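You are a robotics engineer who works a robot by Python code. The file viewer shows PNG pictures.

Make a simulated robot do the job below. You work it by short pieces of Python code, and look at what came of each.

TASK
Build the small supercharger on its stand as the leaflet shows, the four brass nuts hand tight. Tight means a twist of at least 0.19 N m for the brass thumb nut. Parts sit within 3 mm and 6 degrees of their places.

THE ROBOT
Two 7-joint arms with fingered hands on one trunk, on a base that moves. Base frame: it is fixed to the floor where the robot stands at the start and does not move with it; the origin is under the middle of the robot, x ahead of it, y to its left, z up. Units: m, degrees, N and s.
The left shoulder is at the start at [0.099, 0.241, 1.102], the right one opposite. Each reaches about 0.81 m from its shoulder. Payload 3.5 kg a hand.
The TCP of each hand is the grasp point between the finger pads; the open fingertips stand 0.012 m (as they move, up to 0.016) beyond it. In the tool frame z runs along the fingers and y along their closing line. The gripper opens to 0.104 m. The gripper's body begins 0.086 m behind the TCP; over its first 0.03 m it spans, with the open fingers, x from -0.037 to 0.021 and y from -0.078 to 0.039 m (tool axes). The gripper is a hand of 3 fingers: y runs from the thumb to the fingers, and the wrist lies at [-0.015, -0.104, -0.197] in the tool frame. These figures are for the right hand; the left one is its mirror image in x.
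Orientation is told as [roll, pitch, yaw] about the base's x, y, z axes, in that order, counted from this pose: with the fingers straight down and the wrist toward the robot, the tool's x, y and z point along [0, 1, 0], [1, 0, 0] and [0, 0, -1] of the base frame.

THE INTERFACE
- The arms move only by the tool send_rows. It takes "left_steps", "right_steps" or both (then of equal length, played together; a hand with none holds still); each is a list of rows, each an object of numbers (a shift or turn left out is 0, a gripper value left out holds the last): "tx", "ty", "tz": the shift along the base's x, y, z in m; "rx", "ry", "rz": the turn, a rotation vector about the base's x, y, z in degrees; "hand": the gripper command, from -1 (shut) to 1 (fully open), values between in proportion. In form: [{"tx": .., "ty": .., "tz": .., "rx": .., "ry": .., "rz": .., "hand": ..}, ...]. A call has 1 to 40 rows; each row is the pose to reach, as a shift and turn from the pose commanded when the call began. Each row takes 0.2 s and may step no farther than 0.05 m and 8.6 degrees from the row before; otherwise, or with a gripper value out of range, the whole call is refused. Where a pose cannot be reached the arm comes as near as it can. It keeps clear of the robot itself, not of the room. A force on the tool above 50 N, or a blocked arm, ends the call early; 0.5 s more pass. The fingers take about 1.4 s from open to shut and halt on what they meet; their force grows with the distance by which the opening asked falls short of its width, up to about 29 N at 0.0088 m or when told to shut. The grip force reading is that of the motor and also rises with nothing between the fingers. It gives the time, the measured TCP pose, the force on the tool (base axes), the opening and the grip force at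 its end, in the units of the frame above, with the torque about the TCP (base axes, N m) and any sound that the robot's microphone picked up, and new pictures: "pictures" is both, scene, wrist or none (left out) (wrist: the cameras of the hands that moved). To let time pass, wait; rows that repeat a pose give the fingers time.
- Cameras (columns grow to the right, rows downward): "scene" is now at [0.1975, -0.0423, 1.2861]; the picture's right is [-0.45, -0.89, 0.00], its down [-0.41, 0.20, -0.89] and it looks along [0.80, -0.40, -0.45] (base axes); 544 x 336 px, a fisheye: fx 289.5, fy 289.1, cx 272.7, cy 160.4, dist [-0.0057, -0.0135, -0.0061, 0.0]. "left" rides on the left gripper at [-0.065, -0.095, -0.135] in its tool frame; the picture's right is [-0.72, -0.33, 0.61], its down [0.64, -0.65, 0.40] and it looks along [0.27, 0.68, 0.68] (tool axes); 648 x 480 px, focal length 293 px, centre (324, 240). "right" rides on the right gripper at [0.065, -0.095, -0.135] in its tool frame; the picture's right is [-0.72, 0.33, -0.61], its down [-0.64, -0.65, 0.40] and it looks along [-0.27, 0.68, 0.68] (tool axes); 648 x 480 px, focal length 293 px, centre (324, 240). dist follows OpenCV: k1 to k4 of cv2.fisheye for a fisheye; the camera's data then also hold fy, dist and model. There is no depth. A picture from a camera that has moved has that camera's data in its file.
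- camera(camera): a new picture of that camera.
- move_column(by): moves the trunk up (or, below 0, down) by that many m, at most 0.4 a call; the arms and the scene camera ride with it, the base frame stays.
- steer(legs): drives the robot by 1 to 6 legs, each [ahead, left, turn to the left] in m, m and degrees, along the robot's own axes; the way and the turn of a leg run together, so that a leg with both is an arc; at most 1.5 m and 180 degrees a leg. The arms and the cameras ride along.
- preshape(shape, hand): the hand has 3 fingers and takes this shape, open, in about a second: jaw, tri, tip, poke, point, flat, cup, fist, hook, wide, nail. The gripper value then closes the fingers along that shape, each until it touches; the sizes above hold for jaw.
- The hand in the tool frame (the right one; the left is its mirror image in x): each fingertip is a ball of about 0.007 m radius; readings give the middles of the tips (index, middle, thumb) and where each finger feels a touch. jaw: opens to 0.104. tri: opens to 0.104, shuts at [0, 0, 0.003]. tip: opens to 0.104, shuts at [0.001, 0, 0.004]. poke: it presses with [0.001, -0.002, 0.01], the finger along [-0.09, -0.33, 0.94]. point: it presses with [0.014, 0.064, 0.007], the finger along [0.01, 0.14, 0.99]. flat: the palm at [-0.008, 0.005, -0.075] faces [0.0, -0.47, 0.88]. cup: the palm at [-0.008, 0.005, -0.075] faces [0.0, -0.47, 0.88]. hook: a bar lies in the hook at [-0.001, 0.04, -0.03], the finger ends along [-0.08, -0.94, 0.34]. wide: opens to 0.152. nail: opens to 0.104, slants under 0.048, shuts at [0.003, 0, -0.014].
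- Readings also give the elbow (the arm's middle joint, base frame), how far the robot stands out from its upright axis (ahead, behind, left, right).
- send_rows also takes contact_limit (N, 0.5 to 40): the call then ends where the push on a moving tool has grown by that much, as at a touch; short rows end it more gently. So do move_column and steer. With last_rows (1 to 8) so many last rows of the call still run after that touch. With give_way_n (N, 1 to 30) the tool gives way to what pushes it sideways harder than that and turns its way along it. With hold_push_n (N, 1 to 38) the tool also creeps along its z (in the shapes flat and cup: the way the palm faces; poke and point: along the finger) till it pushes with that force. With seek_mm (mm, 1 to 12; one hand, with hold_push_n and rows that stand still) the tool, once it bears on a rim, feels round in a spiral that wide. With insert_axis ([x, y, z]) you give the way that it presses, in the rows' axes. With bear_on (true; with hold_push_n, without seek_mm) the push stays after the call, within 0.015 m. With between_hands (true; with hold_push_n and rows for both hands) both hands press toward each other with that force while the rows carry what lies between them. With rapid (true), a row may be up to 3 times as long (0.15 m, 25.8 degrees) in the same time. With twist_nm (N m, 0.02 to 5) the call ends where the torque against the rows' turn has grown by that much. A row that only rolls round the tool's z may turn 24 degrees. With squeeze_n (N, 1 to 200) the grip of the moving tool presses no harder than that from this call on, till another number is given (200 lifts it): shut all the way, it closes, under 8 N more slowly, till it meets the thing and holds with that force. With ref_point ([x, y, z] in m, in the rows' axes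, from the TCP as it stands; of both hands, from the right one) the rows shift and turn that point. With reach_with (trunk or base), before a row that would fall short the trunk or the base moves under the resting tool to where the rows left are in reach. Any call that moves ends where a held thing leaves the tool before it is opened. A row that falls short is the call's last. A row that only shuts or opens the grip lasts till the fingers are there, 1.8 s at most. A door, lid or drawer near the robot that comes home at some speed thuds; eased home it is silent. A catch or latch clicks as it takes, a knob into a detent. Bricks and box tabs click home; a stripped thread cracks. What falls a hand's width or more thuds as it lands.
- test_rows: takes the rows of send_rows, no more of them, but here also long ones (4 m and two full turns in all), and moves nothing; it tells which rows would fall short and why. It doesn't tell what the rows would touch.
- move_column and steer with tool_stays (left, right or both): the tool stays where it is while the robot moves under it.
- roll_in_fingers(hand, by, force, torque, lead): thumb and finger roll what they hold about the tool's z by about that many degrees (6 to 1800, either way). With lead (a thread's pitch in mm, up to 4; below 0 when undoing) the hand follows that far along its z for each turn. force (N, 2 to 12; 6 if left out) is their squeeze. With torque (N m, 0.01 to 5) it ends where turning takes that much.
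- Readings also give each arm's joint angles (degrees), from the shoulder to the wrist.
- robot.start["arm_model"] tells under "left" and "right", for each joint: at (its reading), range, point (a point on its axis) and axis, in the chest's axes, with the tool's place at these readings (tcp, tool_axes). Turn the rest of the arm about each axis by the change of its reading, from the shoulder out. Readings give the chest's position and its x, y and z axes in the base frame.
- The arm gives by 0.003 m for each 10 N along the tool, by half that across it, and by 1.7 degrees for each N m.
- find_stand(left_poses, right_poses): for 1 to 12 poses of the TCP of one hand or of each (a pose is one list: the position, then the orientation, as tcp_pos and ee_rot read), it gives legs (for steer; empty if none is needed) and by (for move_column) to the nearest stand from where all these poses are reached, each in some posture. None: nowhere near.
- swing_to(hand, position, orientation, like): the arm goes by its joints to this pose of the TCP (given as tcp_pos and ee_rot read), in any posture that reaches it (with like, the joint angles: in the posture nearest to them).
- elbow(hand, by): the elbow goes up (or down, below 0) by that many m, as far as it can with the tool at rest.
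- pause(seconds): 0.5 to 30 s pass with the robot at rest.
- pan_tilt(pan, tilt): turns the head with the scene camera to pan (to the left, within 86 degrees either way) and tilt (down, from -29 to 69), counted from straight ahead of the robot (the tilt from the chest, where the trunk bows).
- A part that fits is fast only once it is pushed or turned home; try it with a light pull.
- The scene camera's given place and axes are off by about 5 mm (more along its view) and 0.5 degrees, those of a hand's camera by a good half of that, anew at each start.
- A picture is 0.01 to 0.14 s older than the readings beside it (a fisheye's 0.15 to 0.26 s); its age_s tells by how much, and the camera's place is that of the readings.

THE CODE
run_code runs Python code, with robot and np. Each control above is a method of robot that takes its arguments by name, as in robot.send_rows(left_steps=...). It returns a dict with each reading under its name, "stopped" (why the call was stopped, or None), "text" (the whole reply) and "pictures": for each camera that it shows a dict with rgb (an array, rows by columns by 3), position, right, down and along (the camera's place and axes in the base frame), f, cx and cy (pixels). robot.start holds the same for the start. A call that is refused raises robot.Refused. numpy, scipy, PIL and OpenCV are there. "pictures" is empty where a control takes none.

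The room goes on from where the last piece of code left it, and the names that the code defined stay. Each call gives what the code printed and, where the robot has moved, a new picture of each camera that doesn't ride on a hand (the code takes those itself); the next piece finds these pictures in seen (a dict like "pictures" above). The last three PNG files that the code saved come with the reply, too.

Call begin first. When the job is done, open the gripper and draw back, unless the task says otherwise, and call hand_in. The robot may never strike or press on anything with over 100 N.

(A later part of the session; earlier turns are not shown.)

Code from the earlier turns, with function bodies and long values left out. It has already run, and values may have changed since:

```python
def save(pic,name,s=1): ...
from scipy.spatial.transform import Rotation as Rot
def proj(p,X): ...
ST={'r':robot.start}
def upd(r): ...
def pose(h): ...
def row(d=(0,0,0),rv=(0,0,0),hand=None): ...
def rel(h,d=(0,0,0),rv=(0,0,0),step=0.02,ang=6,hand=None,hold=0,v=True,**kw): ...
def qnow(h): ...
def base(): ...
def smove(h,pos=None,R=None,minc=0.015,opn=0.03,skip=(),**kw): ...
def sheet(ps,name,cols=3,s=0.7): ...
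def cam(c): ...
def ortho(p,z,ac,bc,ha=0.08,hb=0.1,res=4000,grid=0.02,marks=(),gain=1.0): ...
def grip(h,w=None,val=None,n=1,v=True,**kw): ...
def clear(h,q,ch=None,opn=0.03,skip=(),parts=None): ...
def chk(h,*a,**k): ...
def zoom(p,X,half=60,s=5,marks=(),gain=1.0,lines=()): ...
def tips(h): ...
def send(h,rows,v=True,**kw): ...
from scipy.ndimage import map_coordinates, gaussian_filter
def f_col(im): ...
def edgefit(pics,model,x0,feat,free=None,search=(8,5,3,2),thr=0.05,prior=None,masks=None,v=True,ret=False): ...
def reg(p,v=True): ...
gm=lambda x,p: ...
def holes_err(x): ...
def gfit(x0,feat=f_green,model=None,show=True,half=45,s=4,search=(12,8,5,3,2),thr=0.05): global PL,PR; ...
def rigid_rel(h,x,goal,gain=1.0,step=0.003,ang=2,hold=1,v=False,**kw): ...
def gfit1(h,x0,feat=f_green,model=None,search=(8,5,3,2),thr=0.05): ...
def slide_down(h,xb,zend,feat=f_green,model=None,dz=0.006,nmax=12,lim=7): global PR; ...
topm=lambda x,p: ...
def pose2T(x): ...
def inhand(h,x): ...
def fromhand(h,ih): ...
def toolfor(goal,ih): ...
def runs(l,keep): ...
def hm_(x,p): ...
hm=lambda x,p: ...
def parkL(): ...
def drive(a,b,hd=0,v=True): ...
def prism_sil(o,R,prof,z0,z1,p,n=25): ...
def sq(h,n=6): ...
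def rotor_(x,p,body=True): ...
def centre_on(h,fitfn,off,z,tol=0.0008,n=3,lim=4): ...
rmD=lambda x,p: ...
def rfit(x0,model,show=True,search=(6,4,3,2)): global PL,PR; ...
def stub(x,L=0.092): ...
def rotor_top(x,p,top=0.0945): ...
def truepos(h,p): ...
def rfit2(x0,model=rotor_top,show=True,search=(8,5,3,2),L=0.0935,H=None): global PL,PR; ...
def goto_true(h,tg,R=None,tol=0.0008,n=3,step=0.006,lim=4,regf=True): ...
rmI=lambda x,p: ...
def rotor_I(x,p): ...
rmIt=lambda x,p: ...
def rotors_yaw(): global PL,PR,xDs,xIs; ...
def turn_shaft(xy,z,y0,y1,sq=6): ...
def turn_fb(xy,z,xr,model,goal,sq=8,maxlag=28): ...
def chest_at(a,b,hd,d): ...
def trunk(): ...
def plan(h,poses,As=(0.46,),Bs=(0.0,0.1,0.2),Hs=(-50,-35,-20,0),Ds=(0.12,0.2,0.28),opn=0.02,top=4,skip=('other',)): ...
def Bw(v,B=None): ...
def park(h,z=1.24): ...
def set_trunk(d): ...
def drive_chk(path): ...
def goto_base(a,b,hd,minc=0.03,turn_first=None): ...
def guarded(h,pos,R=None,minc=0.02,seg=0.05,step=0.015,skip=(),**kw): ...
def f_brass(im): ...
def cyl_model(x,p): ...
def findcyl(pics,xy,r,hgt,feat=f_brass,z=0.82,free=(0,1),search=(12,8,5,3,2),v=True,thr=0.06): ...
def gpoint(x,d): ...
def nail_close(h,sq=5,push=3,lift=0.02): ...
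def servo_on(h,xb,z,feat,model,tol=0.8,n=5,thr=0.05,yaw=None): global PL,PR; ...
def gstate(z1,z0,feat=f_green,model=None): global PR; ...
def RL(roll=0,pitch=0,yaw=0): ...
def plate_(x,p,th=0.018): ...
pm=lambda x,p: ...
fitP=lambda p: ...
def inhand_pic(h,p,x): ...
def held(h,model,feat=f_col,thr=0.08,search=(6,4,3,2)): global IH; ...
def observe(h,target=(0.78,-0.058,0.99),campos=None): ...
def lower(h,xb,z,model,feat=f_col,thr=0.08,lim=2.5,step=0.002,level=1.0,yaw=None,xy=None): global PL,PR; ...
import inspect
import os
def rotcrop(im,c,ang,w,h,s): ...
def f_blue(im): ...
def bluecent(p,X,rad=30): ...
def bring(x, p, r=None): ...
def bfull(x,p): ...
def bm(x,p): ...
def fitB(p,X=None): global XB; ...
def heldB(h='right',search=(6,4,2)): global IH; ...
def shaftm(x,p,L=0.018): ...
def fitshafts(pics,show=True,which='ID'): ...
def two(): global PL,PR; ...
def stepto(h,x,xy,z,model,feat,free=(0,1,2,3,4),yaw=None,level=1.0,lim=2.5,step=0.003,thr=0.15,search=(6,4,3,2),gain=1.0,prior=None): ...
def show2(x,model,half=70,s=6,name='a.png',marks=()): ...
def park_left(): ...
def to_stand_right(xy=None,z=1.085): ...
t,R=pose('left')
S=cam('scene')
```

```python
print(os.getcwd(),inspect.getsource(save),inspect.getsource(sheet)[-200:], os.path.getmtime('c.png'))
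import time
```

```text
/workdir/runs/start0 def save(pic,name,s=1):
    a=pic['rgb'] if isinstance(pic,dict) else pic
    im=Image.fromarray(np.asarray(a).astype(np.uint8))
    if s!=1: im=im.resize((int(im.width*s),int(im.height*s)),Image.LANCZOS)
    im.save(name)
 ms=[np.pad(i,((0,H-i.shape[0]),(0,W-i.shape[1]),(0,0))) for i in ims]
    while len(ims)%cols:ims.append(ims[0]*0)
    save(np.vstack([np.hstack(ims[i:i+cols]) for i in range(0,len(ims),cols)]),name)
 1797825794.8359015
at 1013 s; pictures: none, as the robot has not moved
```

View /workdir/runs/start0/c.png

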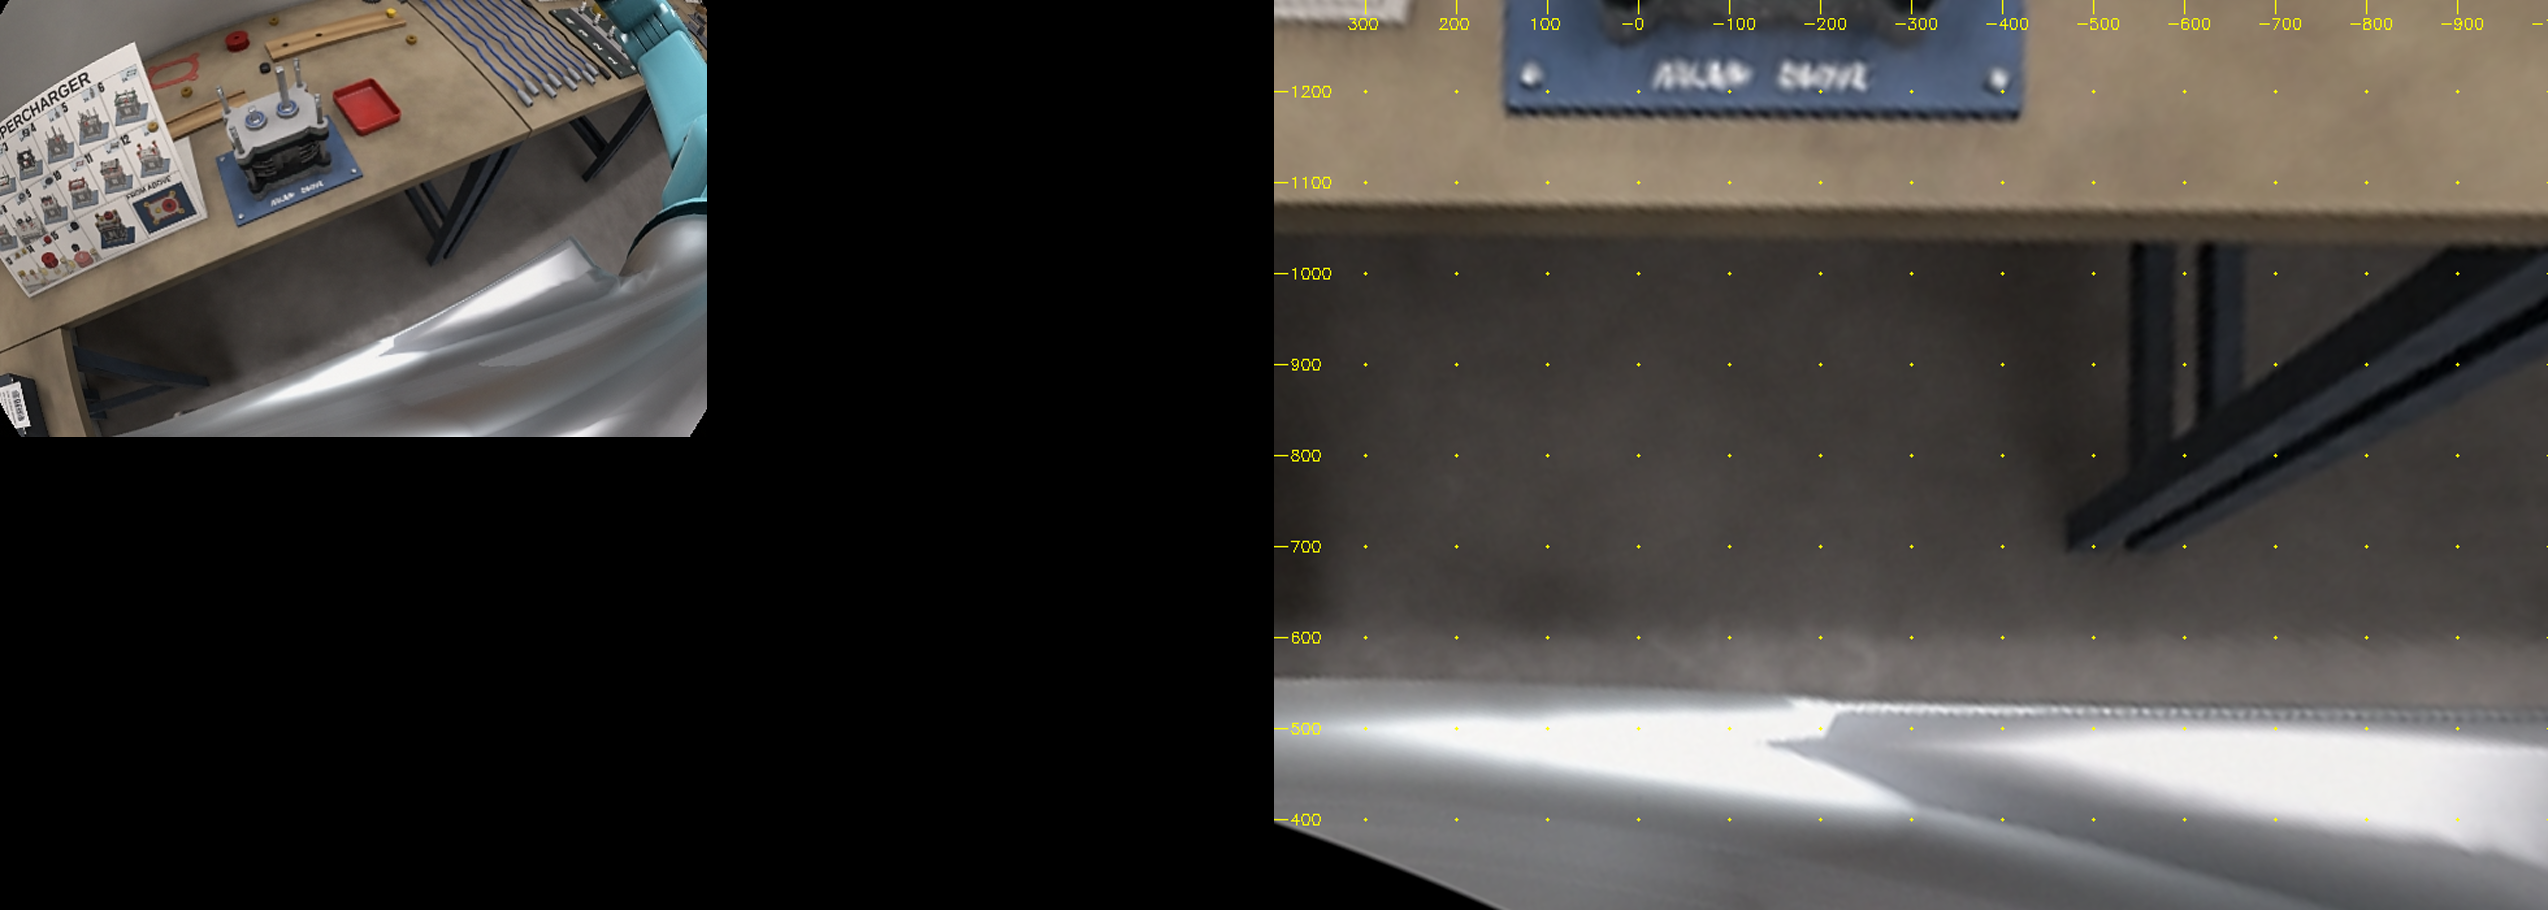

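```python
guarded('right',(0.72,-0.40,1.12),RL(0,0,0))
goto_base(0.45,-0.2,15);set_trunk(0.04)
print(clear('left',qnow('left'))[:2],clear('right',qnow('right'))[:2],pose('right')[0])
guarded('right',(1.05,-0.42,1.0),RL(0,0,20))
guarded('right',(1.17,-0.48,0.90),RL(0,0,20))
G1=cam('right')
sheet([G1,zoom(G1,(1.195,-0.445,0.83),80,6)],'a.png',2,1)
```

```text
r [ 0.7205 -0.4015  1.1203] [ 0.3  0.  -0.3] F [0.1 0.4 0.8] M [0.   0.03 0.02] w 0.0434 gf 0.1 q [ 68  88 -41 117  81 -76  29] 
   clear [(0.254, 'chest', 'cam'), (0.294, 'studs', 'fing')]
base [ 0.4508 -0.1915 15.6   ] (0.143, 'monitor', 'palm', 'right')
trunk 0.04 None
[(-0.015, 'other', 'up'), (0.119, 'chest', 'cam')] [(0.173, 'monitor', 'palm'), (0.22, 'wall', 'fing')] [ 0.9917 -0.473   1.0437]
r [ 1.0499 -0.4211  0.9994] [-0.5 -0.1 20. ] F [-0.5 -0.1 -0.4] M [ 0.02 -0.02  0.  ] w 0.0434 gf 0.0 q [ 56  70 -26 113  67 -82  26] 
   clear [(0.147, 'monitor', 'wrist'), (0.167, 'wall', 'fing')]
r [ 1.1691 -0.4794  0.9   ] [-0.   0.1 20.2] F [ 0.2  0.1 -0.8] M [-0.01 -0.01  0.  ] w 0.0434 gf 0.0 q [ 59  56 -31  73  63 -67  -2] 
   clear [(0.046, 'wall', 'fing'), (0.142, 'table', 'palm')]
at 1029 s; pictures: scene, a.png
```

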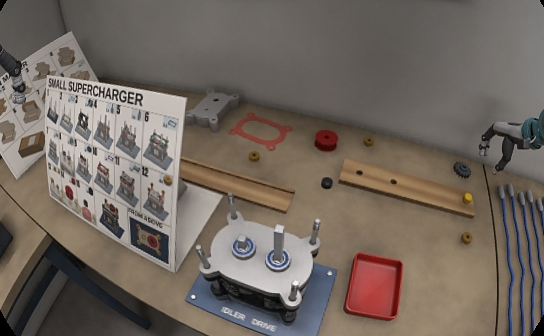

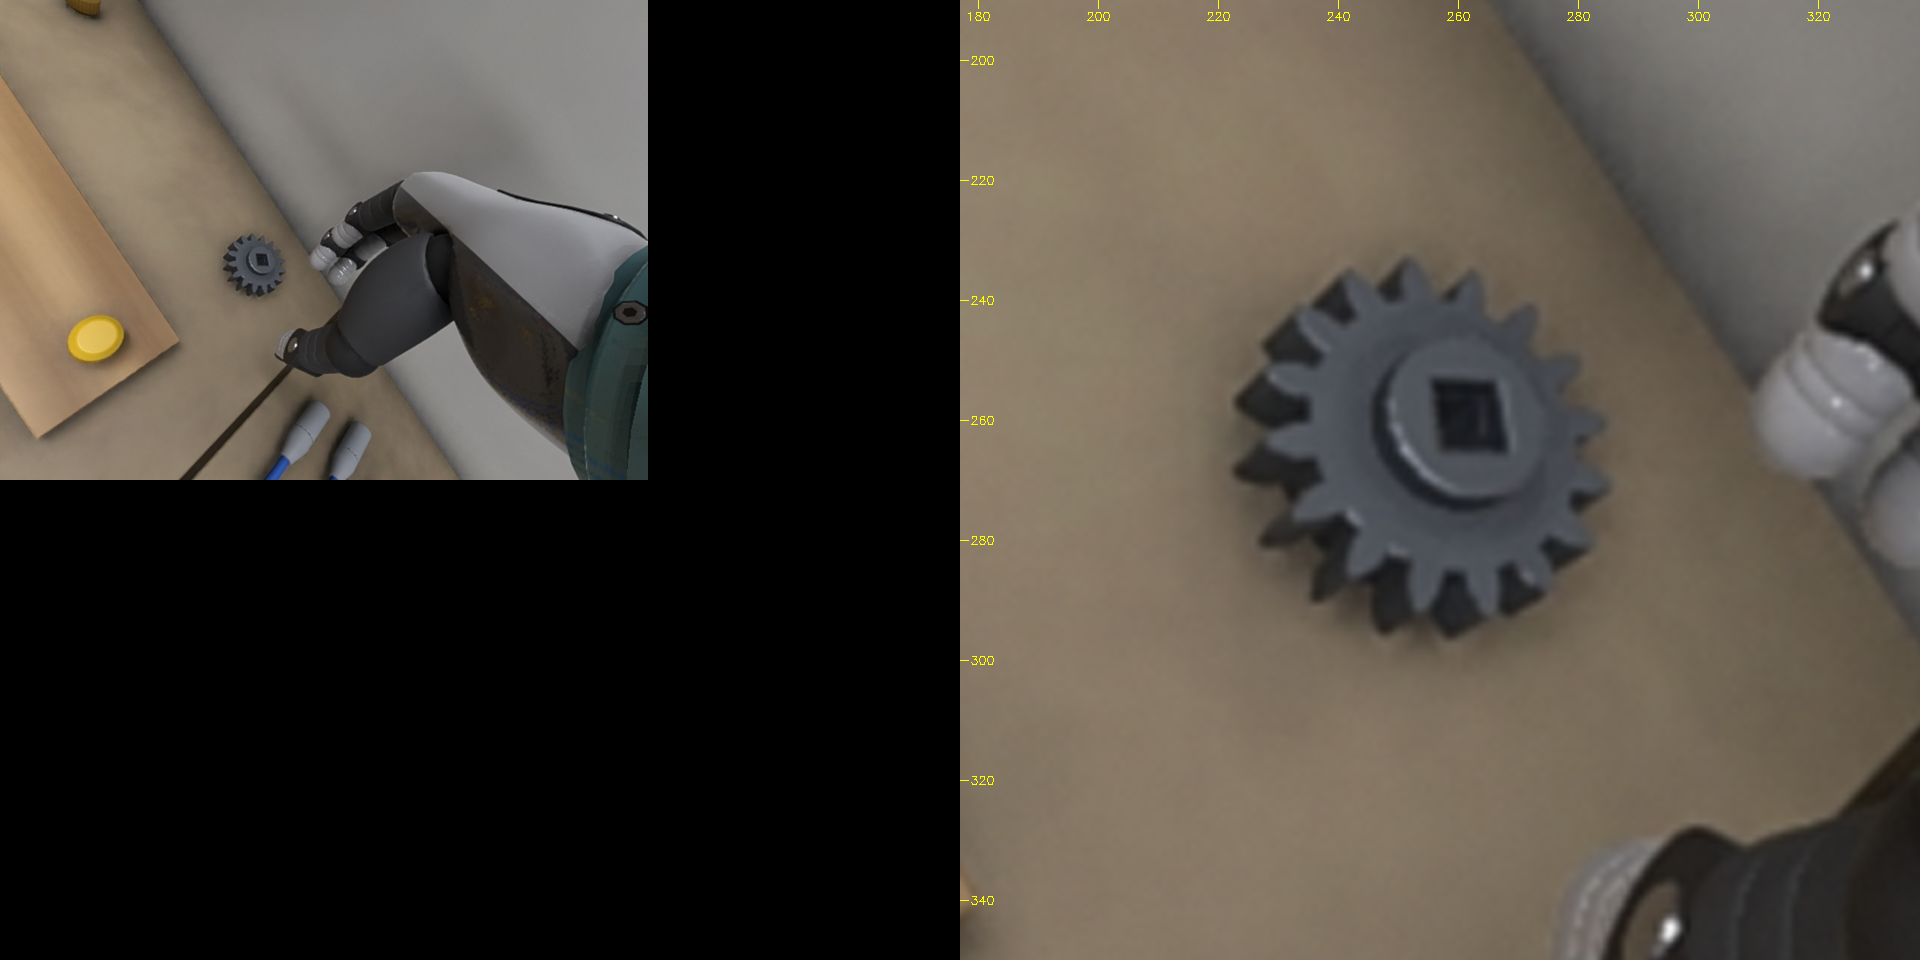

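```python
guarded('right',(1.19,-0.50,0.87),RL(0,0,45));G2=cam('right')
guarded('right',(1.195,-0.47,0.88),RL(0,0,10),minc=0.012);G3=cam('right')
sheet([zoom(p,(1.195,-0.445,0.83),50,6) for p in (G1,G2,G3)]+[ortho(p,0.832,1.195,-0.445,0.0375,0.0375,res=8000,grid=0.01,gain=1.5) for p in (G1,G2,G3)],'a.png',3,1)
```

```text
r [ 1.1888 -0.5002  0.8696] [-0.2 -0.1 45. ] F [ 0.2  0.1 -0.6] M [-0.03  0.    0.01] w 0.0434 gf 0.1 q [ 70  46 -30  40  77 -72 -52] 
   clear [(0.032, 'wall', 'palm'), (0.112, 'table', 'palm')]
r [ 1.1955 -0.4718  0.8805] [-0.2 -0.4  9.9] F [0.4 0.3 0. ] M [-0.04 -0.01 -0.02] w 0.0434 gf 0.0 q [ 61  50 -33  68  53 -65   9] 
   clear [(0.02, 'wall', 'fing'), (0.122, 'table', 'palm')]
at 1033 s; pictures: scene, a.png
```

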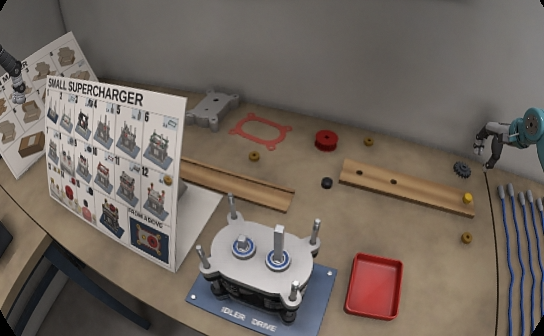

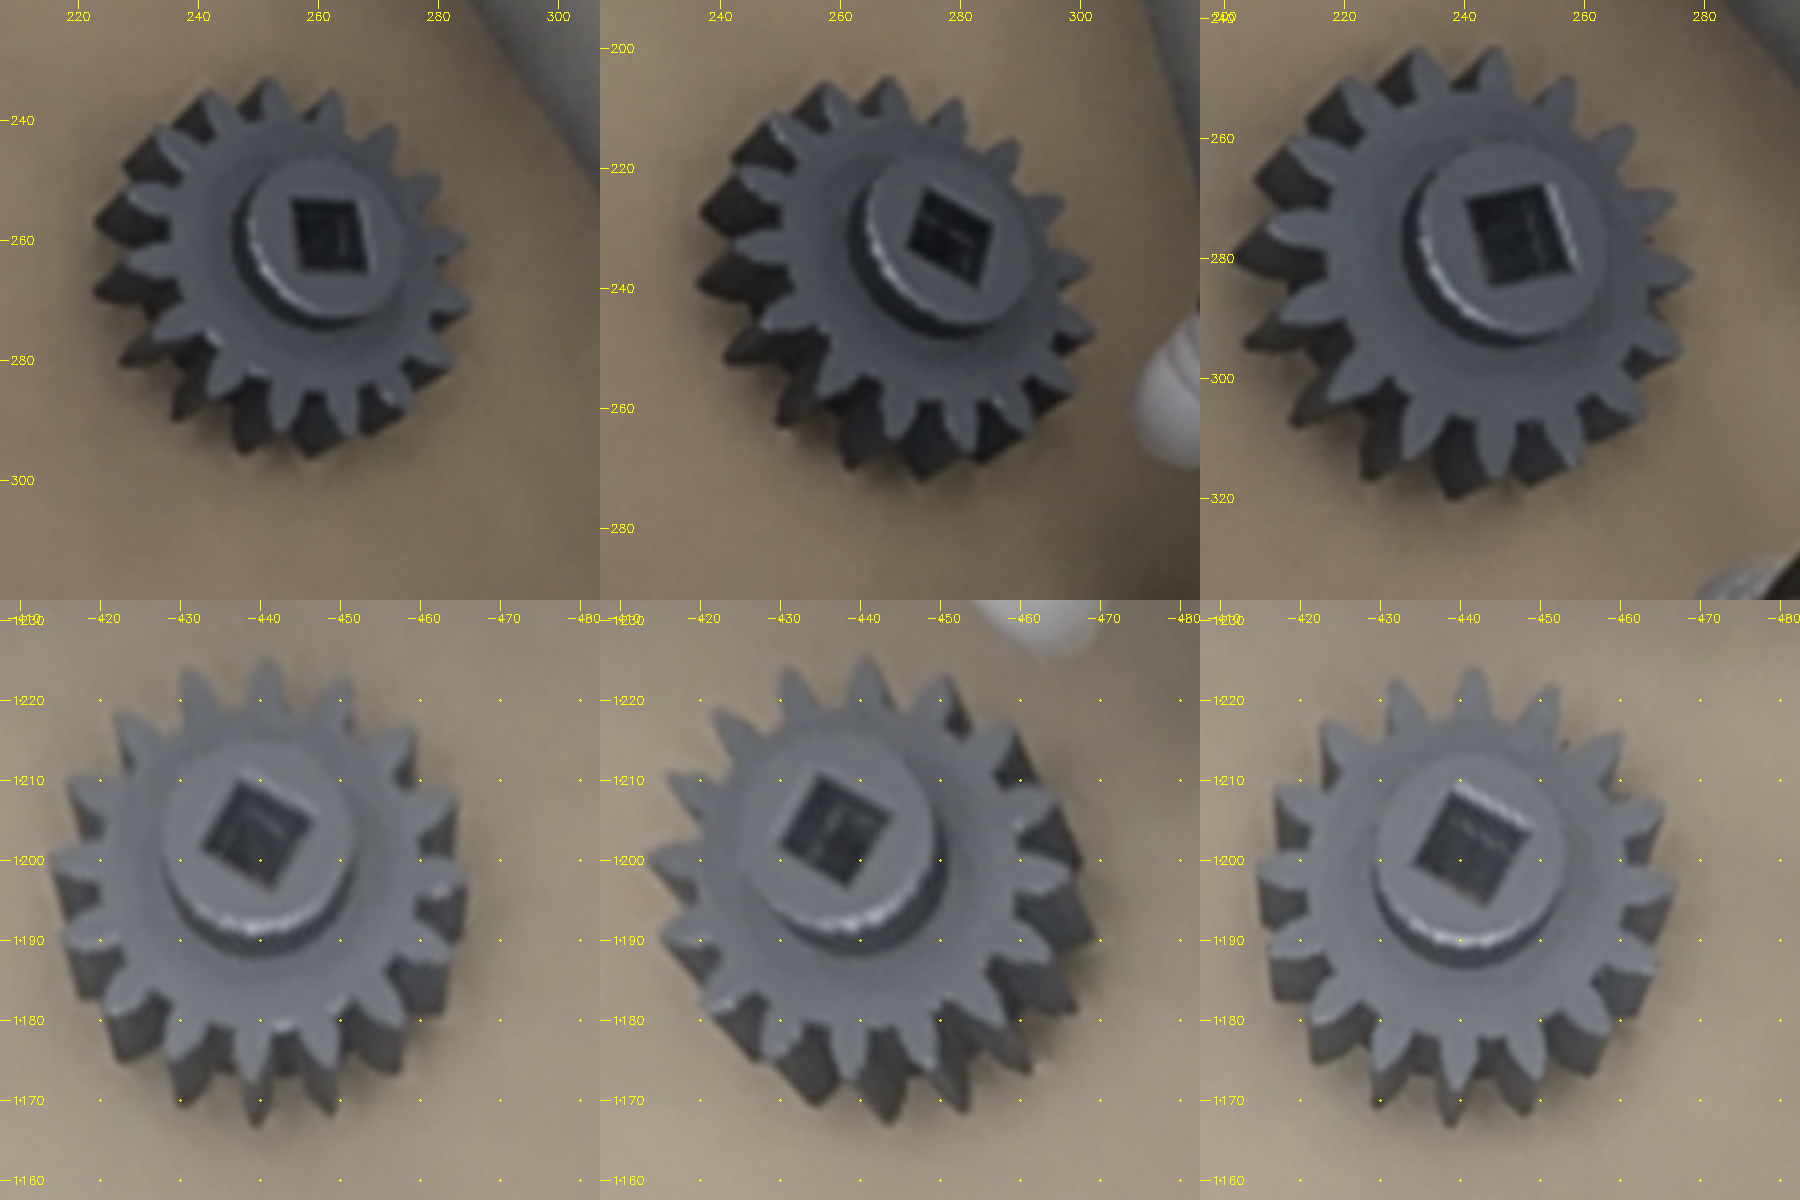

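```python
def gear_prof(rt=0.0263,rr=0.0199,wt=0.0005,wm=0.0018,wr=0.0022,ph=5.625):
    P=[];rm=(rt+rr)/2
    for k in range(16):
        a=np.radians(ph+22.5*k);e=np.array([np.cos(a),np.sin(a),0]);n=np.array([-np.sin(a),np.cos(a),0])
        for r_,w in ((rr,-wr),(rm,-wm),(rt,-wt),(rt,wt),(rm,wm),(rr,wr)):P.append(e*r_+n*w)
    return np.array(P+P[:1])
# x: centre of the teeth's top face, yaw of the square ; extras: hub height, hole half, phase, rt, rr, wm, thickness
GP=np.array([0.004,0.0051,5.6,0.0263,0.0199,0.0018,0.0105,0.012])
def gearm(x,p,bottom=False):
    g=x[6:] if len(x)>6 else GP
    o,R=pose2T(x);pr=gear_prof(g[3],g[4],wm=g[5],wr=g[5]+0.0004,ph=g[2]);c=R.T@(p['position']-o)
    out=[o+pr@R.T,o+(sq(g[1],5)+[0,0,g[0]])@R.T]
    if bottom:
        a0=np.arctan2(p['position'][1]-1*G0[1],p['position'][0]-G0[0])
        for k in range(16):
            if np.cos(np.radians(G0[5]+5.6+22.5*k)-a0)>0.6: out.append(o+(pr[6*k+1:6*k+5]-[0,0,g[6]])@R.T)
        t=a0+np.linspace(-1.2,1.2,16)-np.radians(G0[5]);out.append(o+np.c_[g[7]*np.cos(t),g[7]*np.sin(t),0*t+g[0]]@R.T)
    return out
G0=np.r_[1.1985,-0.4402,0.8315,0,0,-31]
for p in (G1,G2,G3):
    xg=edgefit([p],gearm,np.r_[G0,GP],f_col,free=[0,1,5],search=(4,3,2),thr=0.06)
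    xg=edgefit([p],lambda x,p:gearm(x,p,True),xg,f_col,free=[0,1,5,6,7,8,9,10,11,12,13],search=(3,2),thr=0.06)
xg=edgefit([G1,G2,G3],gearm,np.r_[G0,GP],f_col,free=[0,1,2,5],search=(4,3,2),thr=0.06)
xg=edgefit([G1,G2,G3],lambda x,p:gearm(x,p,True),xg,f_col,free=[0,1,2,5,6,7,8,9,10,11,12,13],search=(3,2),thr=0.06)
sheet([zoom(p,xg[:3],50,6,lines=gearm(xg,p,True)) for p in (G1,G2,G3)],'a.png',3,1)
```

```text
fit [  1.1995  -0.4397   0.8315   0.       0.     -30.6542   0.004    0.0051   5.6      0.0263   0.0199   0.0018   0.0105   0.012 ] n [116] med 0.42
fit [  1.1992  -0.4398   0.8315   0.       0.     -30.054    0.006    0.005    5.1235   0.0262   0.0202   0.0023   0.0109   0.012 ] n [146] med 0.17
fit [  1.1997  -0.4396   0.8315   0.       0.     -30.2347   0.004    0.0051   5.6      0.0263   0.0199   0.0018   0.0105   0.012 ] n [116] med 0.43
fit [  1.1994  -0.4395   0.8315   0.       0.     -29.7923   0.0061   0.0051   4.8393   0.0264   0.0202   0.0023   0.0109   0.0122] n [143] med 0.18
fit [  1.1981  -0.4407   0.8315   0.       0.     -30.6967   0.004    0.0051   5.6      0.0263   0.0199   0.0018   0.0105   0.012 ] n [116] med 0.38
fit [  1.1981  -0.4407   0.8315   0.       0.     -29.1975   0.0058   0.0052   4.2599   0.0264   0.0201   0.0022   0.011    0.0119] n [146] med 0.16
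fit [  1.1972  -0.4404   0.8341   0.       0.     -30.5872   0.004    0.0051   5.6      0.0263   0.0199   0.0018   0.0105   0.012 ] n [116, 115, 116] med 0.43
fit [  1.1973  -0.4404   0.8338   0.       0.     -30.3433   0.0061   0.0049   5.4353   0.0261   0.02     0.0023   0.0105   0.012 ] n [146, 143, 146] med 0.37
at 1033 s; pictures: a.png
```

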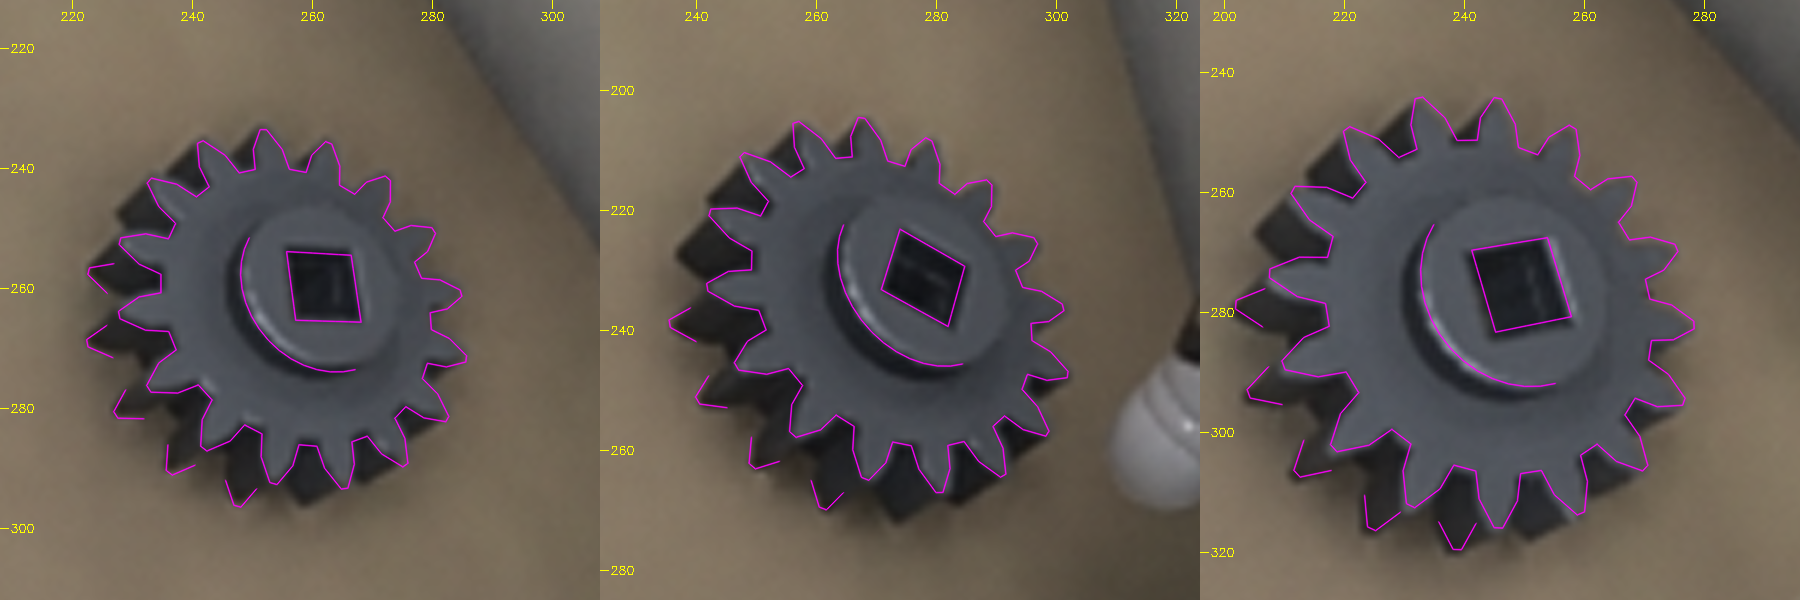

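```python
GP=np.array([0.006,0.00505,5.4,0.0262,0.0201,0.0023,0.011,0.012])
XG=np.r_[1.198,-0.4404,0.8325,0,0,59.8]
def fitG(p):
    global XG
    XG=edgefit([p],gearm,XG,f_col,free=[0,1,5],search=(4,3,2),thr=0.06);return XG
Rg=RL(0,-1.0,56.5)
guarded('right',(1.19,-0.45,0.885),RL(0,0,40),minc=0.012)
r=grip('right',0.066,n=2)
guarded('right',(1.197,-0.4404,0.875),Rg,minc=0.012)
print(tips('right'))
print(chk('right',(1.197,-0.4404,0.833),Rg,0.033))
p=cam('right');fitG(p)
save(zoom(p,XG[:3],100,4,lines=gearm(XG,p)),'b.png')
```

```text
r [ 1.1911 -0.4484  0.8857] [ 0.  -0.2 39.9] F [0.6 0.4 0.5] M [0.03 0.01 0.02] w 0.0434 gf 0.1 q [ 67  46 -32  54  72 -70 -33] 
   clear [(0.028, 'wall', 'palm'), (0.126, 'table', 'palm')]
w 0.0655 gf 0.0 tips [[0.006, 0.0402, 0.0046], [-0.0108, 0.0396, 0.0043], [0.0006, -0.0412, 0.0026]] {}
r [ 1.197  -0.4398  0.8746] [ 0.4 -0.9 56.7] F [ 0.2 -0.4  0.2] M [-0.04 -0.02  0.01] w 0.0656 gf 0.1 q [ 79  37 -32  28  77 -76 -64] 
   clear [(0.025, 'wall', 'palm'), (0.117, 'table', 'palm')]
[[ 1.2141 -0.4029  0.8707]
 [ 1.2278 -0.4126  0.8708]
 [ 1.1739 -0.4739  0.8714]]
((0.025, 'wall', 'palm'), 0.0002, array([ 79.,  34., -31.,  18.,  77., -71., -72.]))
fit [ 1.1988 -0.4383  0.8325  0.      0.     60.0614] n [113] med 0.18
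at 1037 s; pictures: scene, b.png
```

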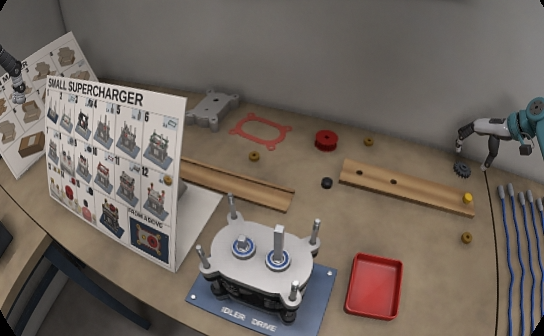

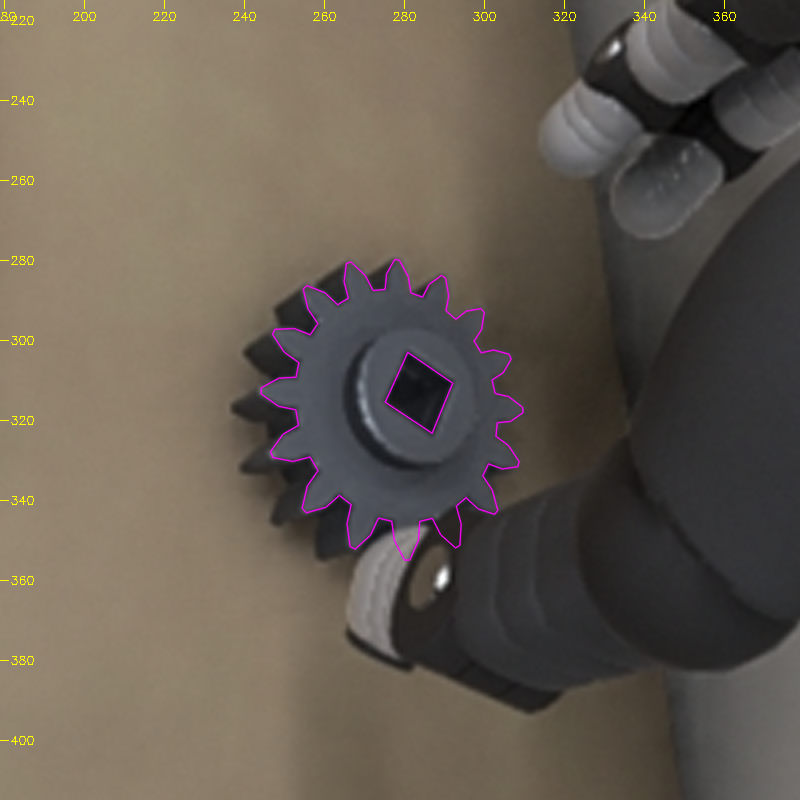

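```python
r=upd(robot.steer(legs=[[0.0,0.0,13.0]],tool_stays='right'));print(r['stopped'],base(),qnow('right'),pose('right')[0])
guarded('right',(1.197,-0.4395,0.86),Rg,minc=0.012)
p=centre_on('right',fitG,(-0.001,0.0,0),0.85,n=3)
p=centre_on('right',fitG,(-0.001,0.0,0),0.832,n=1,lim=2.5)
r=send('right',[row()]*2,v=False);print(pose('right')[0],r['right_mean force'],r.get('right_touch'),tips('right'))
p=cam('right');fitG(p);print(inhand_pic('right',p,XG)[0])
save(zoom(p,XG[:3],100,4,lines=gearm(XG,p)),'b.png')
```

```text
None [ 0.4521 -0.1883 28.9   ] [ 52.7  62.9 -20.9  53.   89.8 -73.3 -55. ] [ 1.1983 -0.4379  0.8757]
r [ 1.1967 -0.4408  0.8583] [ 0.  -1.  56.4] F [-0.5  1.5  0.2] M [0.02 0.02 0.04] w 0.0656 gf 0.0 q [ 51  62 -20  52  90 -72 -56] 
   clear [(0.026, 'wall', 'palm'), (0.101, 'table', 'palm')]
fit [ 1.1994 -0.4393  0.8325  0.      0.     59.338 ] n [112] med 0.23
  d [ 1.9  2.  -8.3]
fit [ 1.1954 -0.4406  0.8325  0.      0.     59.4968] n [109] med 0.19
  d [-2.6 -1.3 -0.7]
fit [ 1.1988 -0.4403  0.8325  0.      0.     59.6873] n [107] med 0.19
  d [2.3 0.2 0.5]
fit [ 1.1991 -0.44    0.8325  0.      0.     59.7175] n [108] med 0.26
  d [  0.8   0.4 -17.1]
[ 1.1978 -0.4388  0.8332] [0.02, 0.15, 0.39] None [[ 1.2151 -0.4019  0.8293]
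 [ 1.2287 -0.4117  0.8296]
 [ 1.1745 -0.4727  0.8299]]
fit [ 1.1988 -0.4392  0.8325  0.      0.     59.5927] n [103] med 0.27
[-0.0015 -0.0027  0.0011]
at 1044 s; pictures: scene, b.png
```

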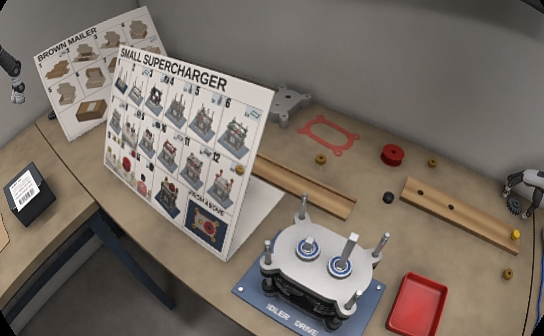

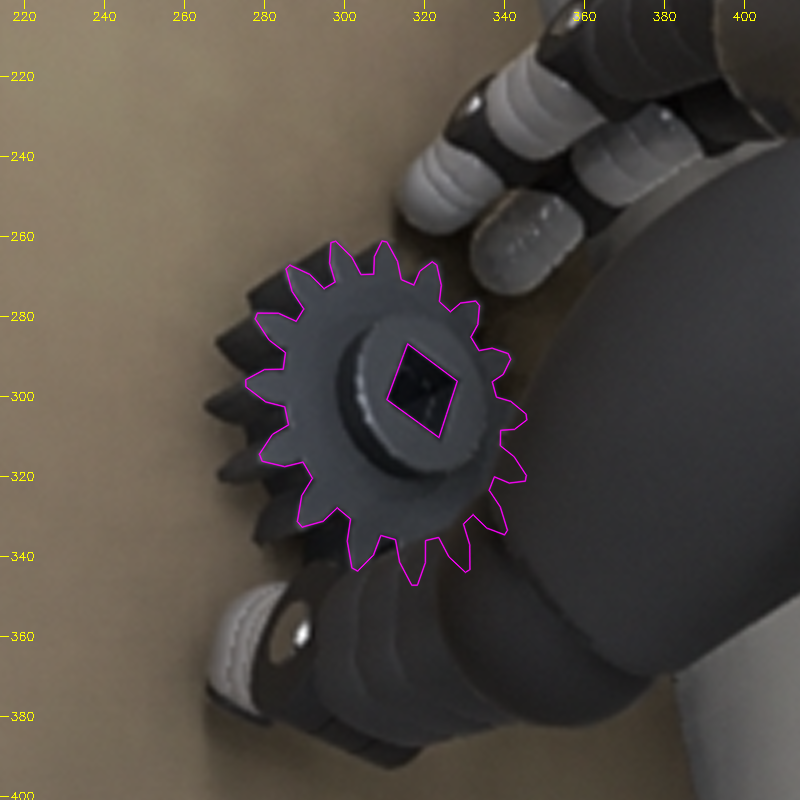

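```python
for i in range(3):
    r=rel('right',(0,0,-0.0008),hold=2,v=False);print(pose('right')[0],r['right_mean force'],r.get('right_touch'))
    if r.get('right_touch'):break
r=grip('right',val=-1,n=3,squeeze_n=12)
r=rel('right',(0,0,0.02),step=0.004,hold=1)
IH=inhand('right',np.r_[XG[:2],XG[2]+0.02,0,0,XG[5]])
def heldG(h='right',search=(6,4,3,2),model=gearm,feat=f_col,thr=0.06):
    global IH
    p=cam(h);t=truepos(h,p);R=pose(h)[1];x0=np.r_[t+R@IH[0],Rot.from_matrix(R@IH[1]).as_euler('xyz',degrees=True)]
    x,med,n=edgefit([p],model,x0,feat,search=search,thr=thr,v=False,ret=True);IH=inhand_pic(h,p,x)
    print('held',IH[0],x[3:6].round(1),round(med,2),n,ST['r'][h+'_width'],ST['r'][h+'_finger_force'],ST['r'].get(h+'_touch'));return p,x
p,x=heldG()
save(zoom(p,x[:3],100,4,lines=gearm(x,p)),'b.png')
```

```text
[ 1.1971 -0.4403  0.833 ] [0.47, -0.31, 0.09] None
[ 1.1991 -0.4393  0.8321] [0.4, -0.32, 0.49] None
[ 1.1991 -0.4392  0.8319] [0.05, -0.32, 1.0] [None, None, [0.0029, -0.046, 0.0107]]
w 0.0423 gf 11.8 tips [[0.0063, 0.0236, 0.0029], [-0.0132, 0.0271, 0.0039], [-0.0003, -0.0335, 0.0033]] {'right_touch': [[0.0061, 0.0209, 0.0032], [-0.0097, 0.0217, 0.0036], [0.0018, -0.0313, 0.0044]]}
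r [ 1.1983 -0.4393  0.851 ] [ 0.  -0.9 56.3] F [ 0.3  0.1 -1.6] M [ 0.02 -0.   -0.01] w 0.0418 gf 11.9 q [ 51  61 -20  50  89 -71 -57] 
   > right_touch: [[0.0067, 0.0206, 0.0035], [-0.0099, 0.0218, 0.0042], [-0.0003, -0.0284, 0.0033]] | right joints allow a turn about the tool's z of: [160.0, -10.0] | stops so far: 1
held [-0.0003  0.0008 -0.004 ] [ 2.4  6.2 60.2] 0.42 68 0.0418 11.9 [[0.0067, 0.0206, 0.0035], [-0.0099, 0.0218, 0.0042], [-0.0003, -0.0284, 0.0033]]
at 1049 s; pictures: scene, b.png
```

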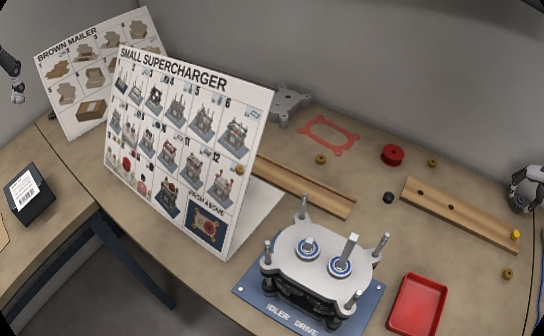

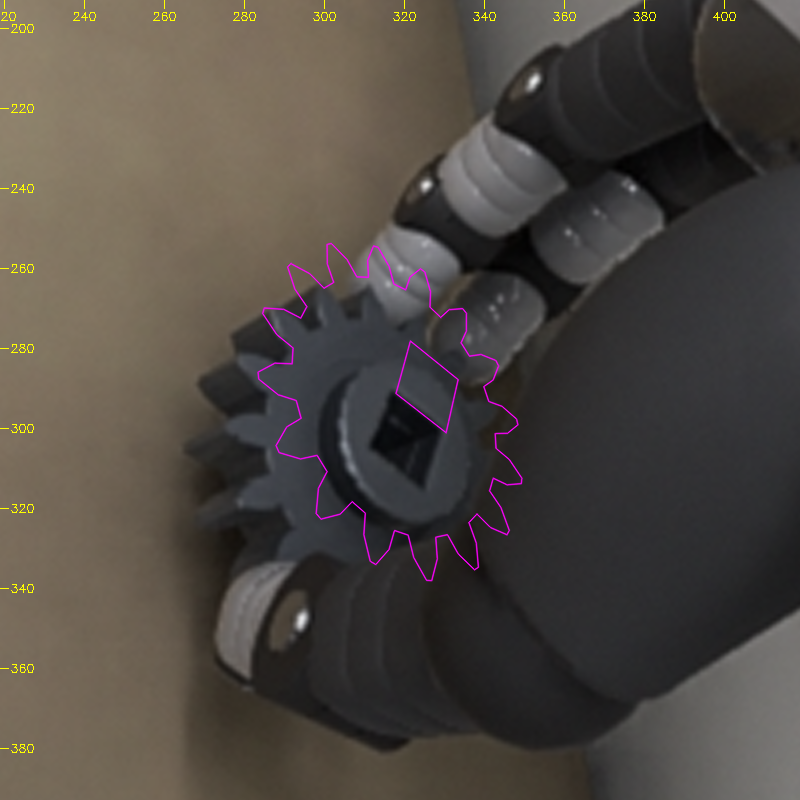

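```python
def escore(pics,model,x,feat=f_col,cap=0.3):
    s=0
    for p in pics:
        key='_f'+feat.__name__
        if key not in p:
            f=feat(np.asarray(p['rgb']));p[key]=gaussian_filter(f,(0.6,0.6,0)[:f.ndim])
        f=p[key];L=[proj(p,l) for l in model(x,p)];c=np.concatenate([(l[1:]+l[:-1])/2 for l in L]);t=np.concatenate([np.diff(l,axis=0) for l in L]);t/=np.linalg.norm(t,axis=1)[:,None]+1e-9;n=np.c_[t[:,1],-t[:,0]]
        A,B=c+n,c-n
        if f.ndim==2: g=np.clip(map_coordinates(f,A.T[::-1],order=1,mode='nearest')-map_coordinates(f,B.T[::-1],order=1,mode='nearest'),0,None)
        else:
            g=np.stack([map_coordinates(f[...,k],A.T[::-1],order=1,mode='nearest')-map_coordinates(f[...,k],B.T[::-1],order=1,mode='nearest') for k in range(3)],-1);m=g.mean(-1,keepdims=True);g=np.sqrt(m[:,0]**2+4*((g-m)**2).sum(-1))
        s+=np.minimum(g,cap).mean()
    return s/len(pics)
def mfit(pics,model,x0,feat=f_col,sig=(0.003,0.003,0.001,0,0,5),n=1500,top=4,free=None,search=(3,2),thr=0.06,cap=0.3,prior=None):
    rng=np.random.default_rng(0);x0=np.array(x0,float);X=np.tile(x0,(n,1));X[1:,:6]+=rng.normal(size=(n-1,6))*sig
    sc=np.array([escore(pics,model,x,feat,cap) for x in X]);best=[]
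    for i in np.argsort(-sc)[:top]:
        x,med,nn=edgefit(pics,model,X[i],feat,free=free,search=search,thr=thr,v=False,ret=True,prior=prior);best.append((escore(pics,model,x,feat,cap),x,med,nn))
    b=max(best,key=lambda b:b[0]);print('mfit',b[1],'score',round(b[0],3),round(b[2],2),b[3]);return b[1]
t,R=pose('right')
x=mfit([p],gearm,np.r_[truepos('right',p)+R@[-0.001,-0.004,0.0],0,0,60]);IH=inhand_pic('right',p,x);print(IH[0])
save(zoom(p,x[:3],70,6,lines=gearm(x,p),gain=1.4),'b.png')
```

```text
mfit [ 1.1988 -0.444   0.8531 -0.2171  0.1431 57.5737] score 0.202 0.23 96
[-0.0022 -0.0058 -0.0009]
at 1049 s; pictures: b.png
```

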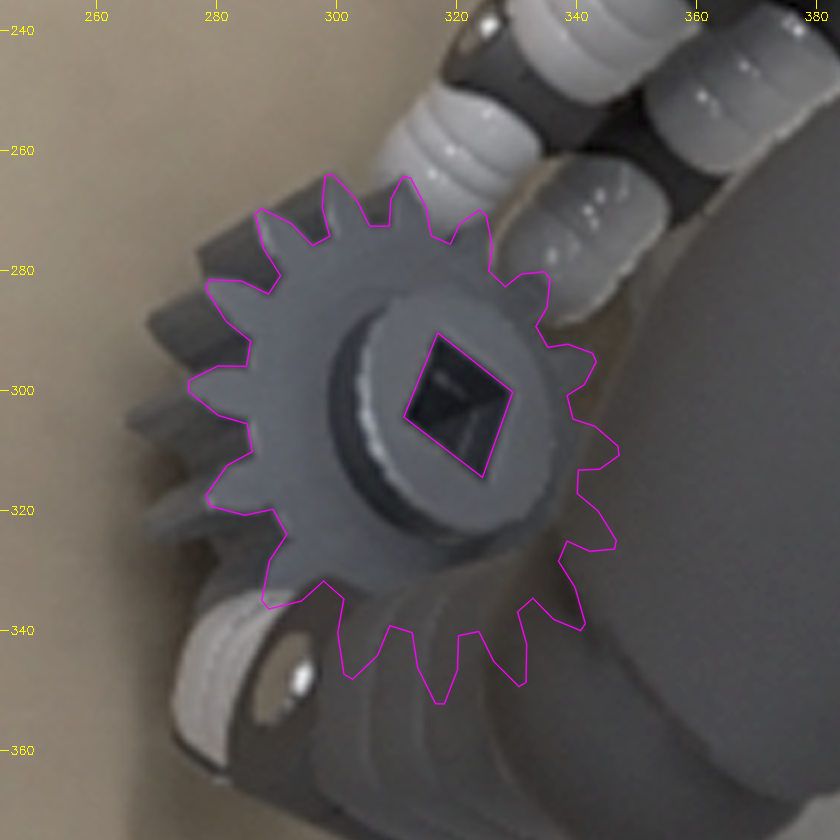

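```python
guarded('right',(1.17,-0.44,0.92),RL(0,-1,50),minc=0.012,step=0.01)
guarded('right',(1.03,-0.40,1.0),RL(0,-1,25),step=0.012)
p,x=heldG(search=(3,2))
guarded('right',(0.93,-0.36,1.06),RL(0,-1,15),step=0.012)
p,x=heldG(search=(3,2))
print(drive_chk([(0.30,-0.15,29),(0.30,-0.15,0),(0.28,0.02,0)]))
```

```text
r [ 1.1694 -0.4424  0.9183] [-0.5 -1.2 50.1] F [-1.3  1.2 -1.4] M [ 0.01 -0.01  0.01] w 0.0417 gf 12.0 q [ 38  74 -14  73  94 -68 -37] 
   clear [(0.053, 'wall', 'palm'), (0.161, 'table', 'palm')]
r [ 1.03   -0.4007  0.9995] [-0.1 -0.8 25.3] F [-0.5 -0.6 -1.9] M [ 0.02  0.01 -0.01] w 0.0413 gf 12.0 q [ 21 137 -36 125 110 -15  19] 
   clear [(0.155, 'monitor', 'wrist'), (0.187, 'wall', 'fing')]
held [-0.0014 -0.0066 -0.0015] [ 0.8  0.8 26.8] 0.21 94 0.0413 12.0 [[0.0054, 0.0211, 0.003], [-0.0104, 0.0217, 0.0042], [-0.001, -0.0288, 0.0028]]
Traceback (most recent call last):
  File "code157", line 4, in <module>
    guarded('right',(0.93,-0.36,1.06),RL(0,-1,15),step=0.012)
    ~~~~~~~^^^^^^^^^^^^^^^^^^^^^^^^^^^^^^^^^^^^^^^^^^^^^^^^^^
  File "code92", line 33, in guarded
    if w[0]<minc or e>0.004: raise RuntimeError(f'not moved: {w} {e} {q} at {t}')
                             ^^^^^^^^^^^^^^^^^^^^^^^^^^^^^^^^^^^^^^^^^^^^^^^^^^^^
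RuntimeError: not moved: (0.16, 'chest', 'cam') 0.009 [ 41. 146. -28. 144. 105. -33.  47.] at [ 0.9643 -0.3729  1.0392]
at 1060 s; pictures: scene
```

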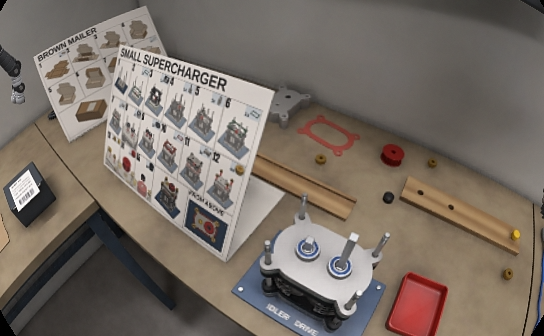

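```python
print(qnow('right'),pose('right')[0],ST['r']['right_elbow'] if 'right_elbow' in ST['r'] else None)
r=upd(robot.steer(legs=[[0.0,0.0,-25.0]],tool_stays='right'));print(r['stopped'],base(),qnow('right'),pose('right')[0],clear('left',qnow('left'),skip=('other',))[0])
r=upd(robot.steer(legs=[[-0.12,0.05,0.0]],tool_stays='right'));print(r['stopped'],base(),qnow('right'),pose('right')[0])
p,x=heldG(search=(3,2))
```

```text
[ 33.2 146.3 -33.2 140.8  95.5 -22.8  47.5] [ 0.9643 -0.3729  1.0392] [0.4694, -0.7254, 1.3765]
None [ 0.4494 -0.1892  3.3   ] [-10.5 146.6  19.9 123.   95.3 -25.7  56. ] [ 0.9611 -0.3765  1.0392] (0.085, 'leaf', 'fing')
None [ 0.3302 -0.1464  3.4   ] [-32.4 142.1  33.5  90.6 113.3 -34.6  22.4] [ 0.9606 -0.3749  1.0406]
held [-0.0019 -0.0059 -0.0004] [ 0.9  0.6 19.3] 0.22 94 0.0396 12.2 [[0.005, 0.0207, 0.0048], [-0.0089, 0.0222, 0.0043], [-0.0014, -0.0288, 0.0034]]
at 1067 s; pictures: scene
```

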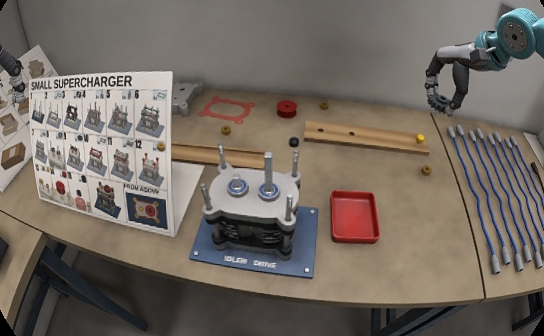

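```python
for i in range(4):
    r=upd(robot.elbow(hand='right',by=-0.05));print(r['stopped'],qnow('right'),r['right_elbow'],pose('right')[0],r['right_width'])
    if qnow('right')[1]<70:break
print(r['text'][-600:])
```

```text
None [-44.6 132.7  55.9  90.7  96.3 -48.3  27.8] [0.4309, -0.7358, 1.256] [ 0.9607 -0.3751  1.0407] 0.0396
None [-56.9 128.9  75.5  90.8  87.2 -58.5  28.1] [0.4334, -0.7507, 1.2148] [ 0.9602 -0.3751  1.0405] 0.0396
None [-65.4 128.1  88.1  90.8  82.3 -64.5  27.5] [0.438, -0.7548, 1.1884] [ 0.9602 -0.375   1.0407] 0.0396
None [-65.4 128.1  88.   90.8  82.3 -64.4  27.5] [0.438, -0.7548, 1.1884] [ 0.9605 -0.375   1.0404] 0.0396
, [0.0003, -0.0314, 0.0031]]
right_touch: [[0.0044, 0.0207, 0.0032], [-0.0081, 0.0223, 0.0042], [-0.0009, -0.0293, 0.0026]]
right_joint angles: [-65.4, 128.1, 88.0, 90.8, 82.3, -64.4, 27.5]
right_elbow: [0.438, -0.7548, 1.1884]
right hand out of reach, approached as far as the arm can: row 1
trunk travel left (down, up): [-0.237, 0.517]
robot x, y, heading: [0.2716, -0.238, -13.9]
stands out: [0.684, 0.24, 0.607, 0.526]
chest position: [0.3328, -0.2527, 1.1423]
chest axes: [[0.9541, -0.2359, -0.1844], [0.24, 0.9708, 0.0001], [0.179, -0.0443, 0.9829]]
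head pan, tilt: [5.0, 44.9]
stops so far: 1
at 1071 s; pictures: scene
```

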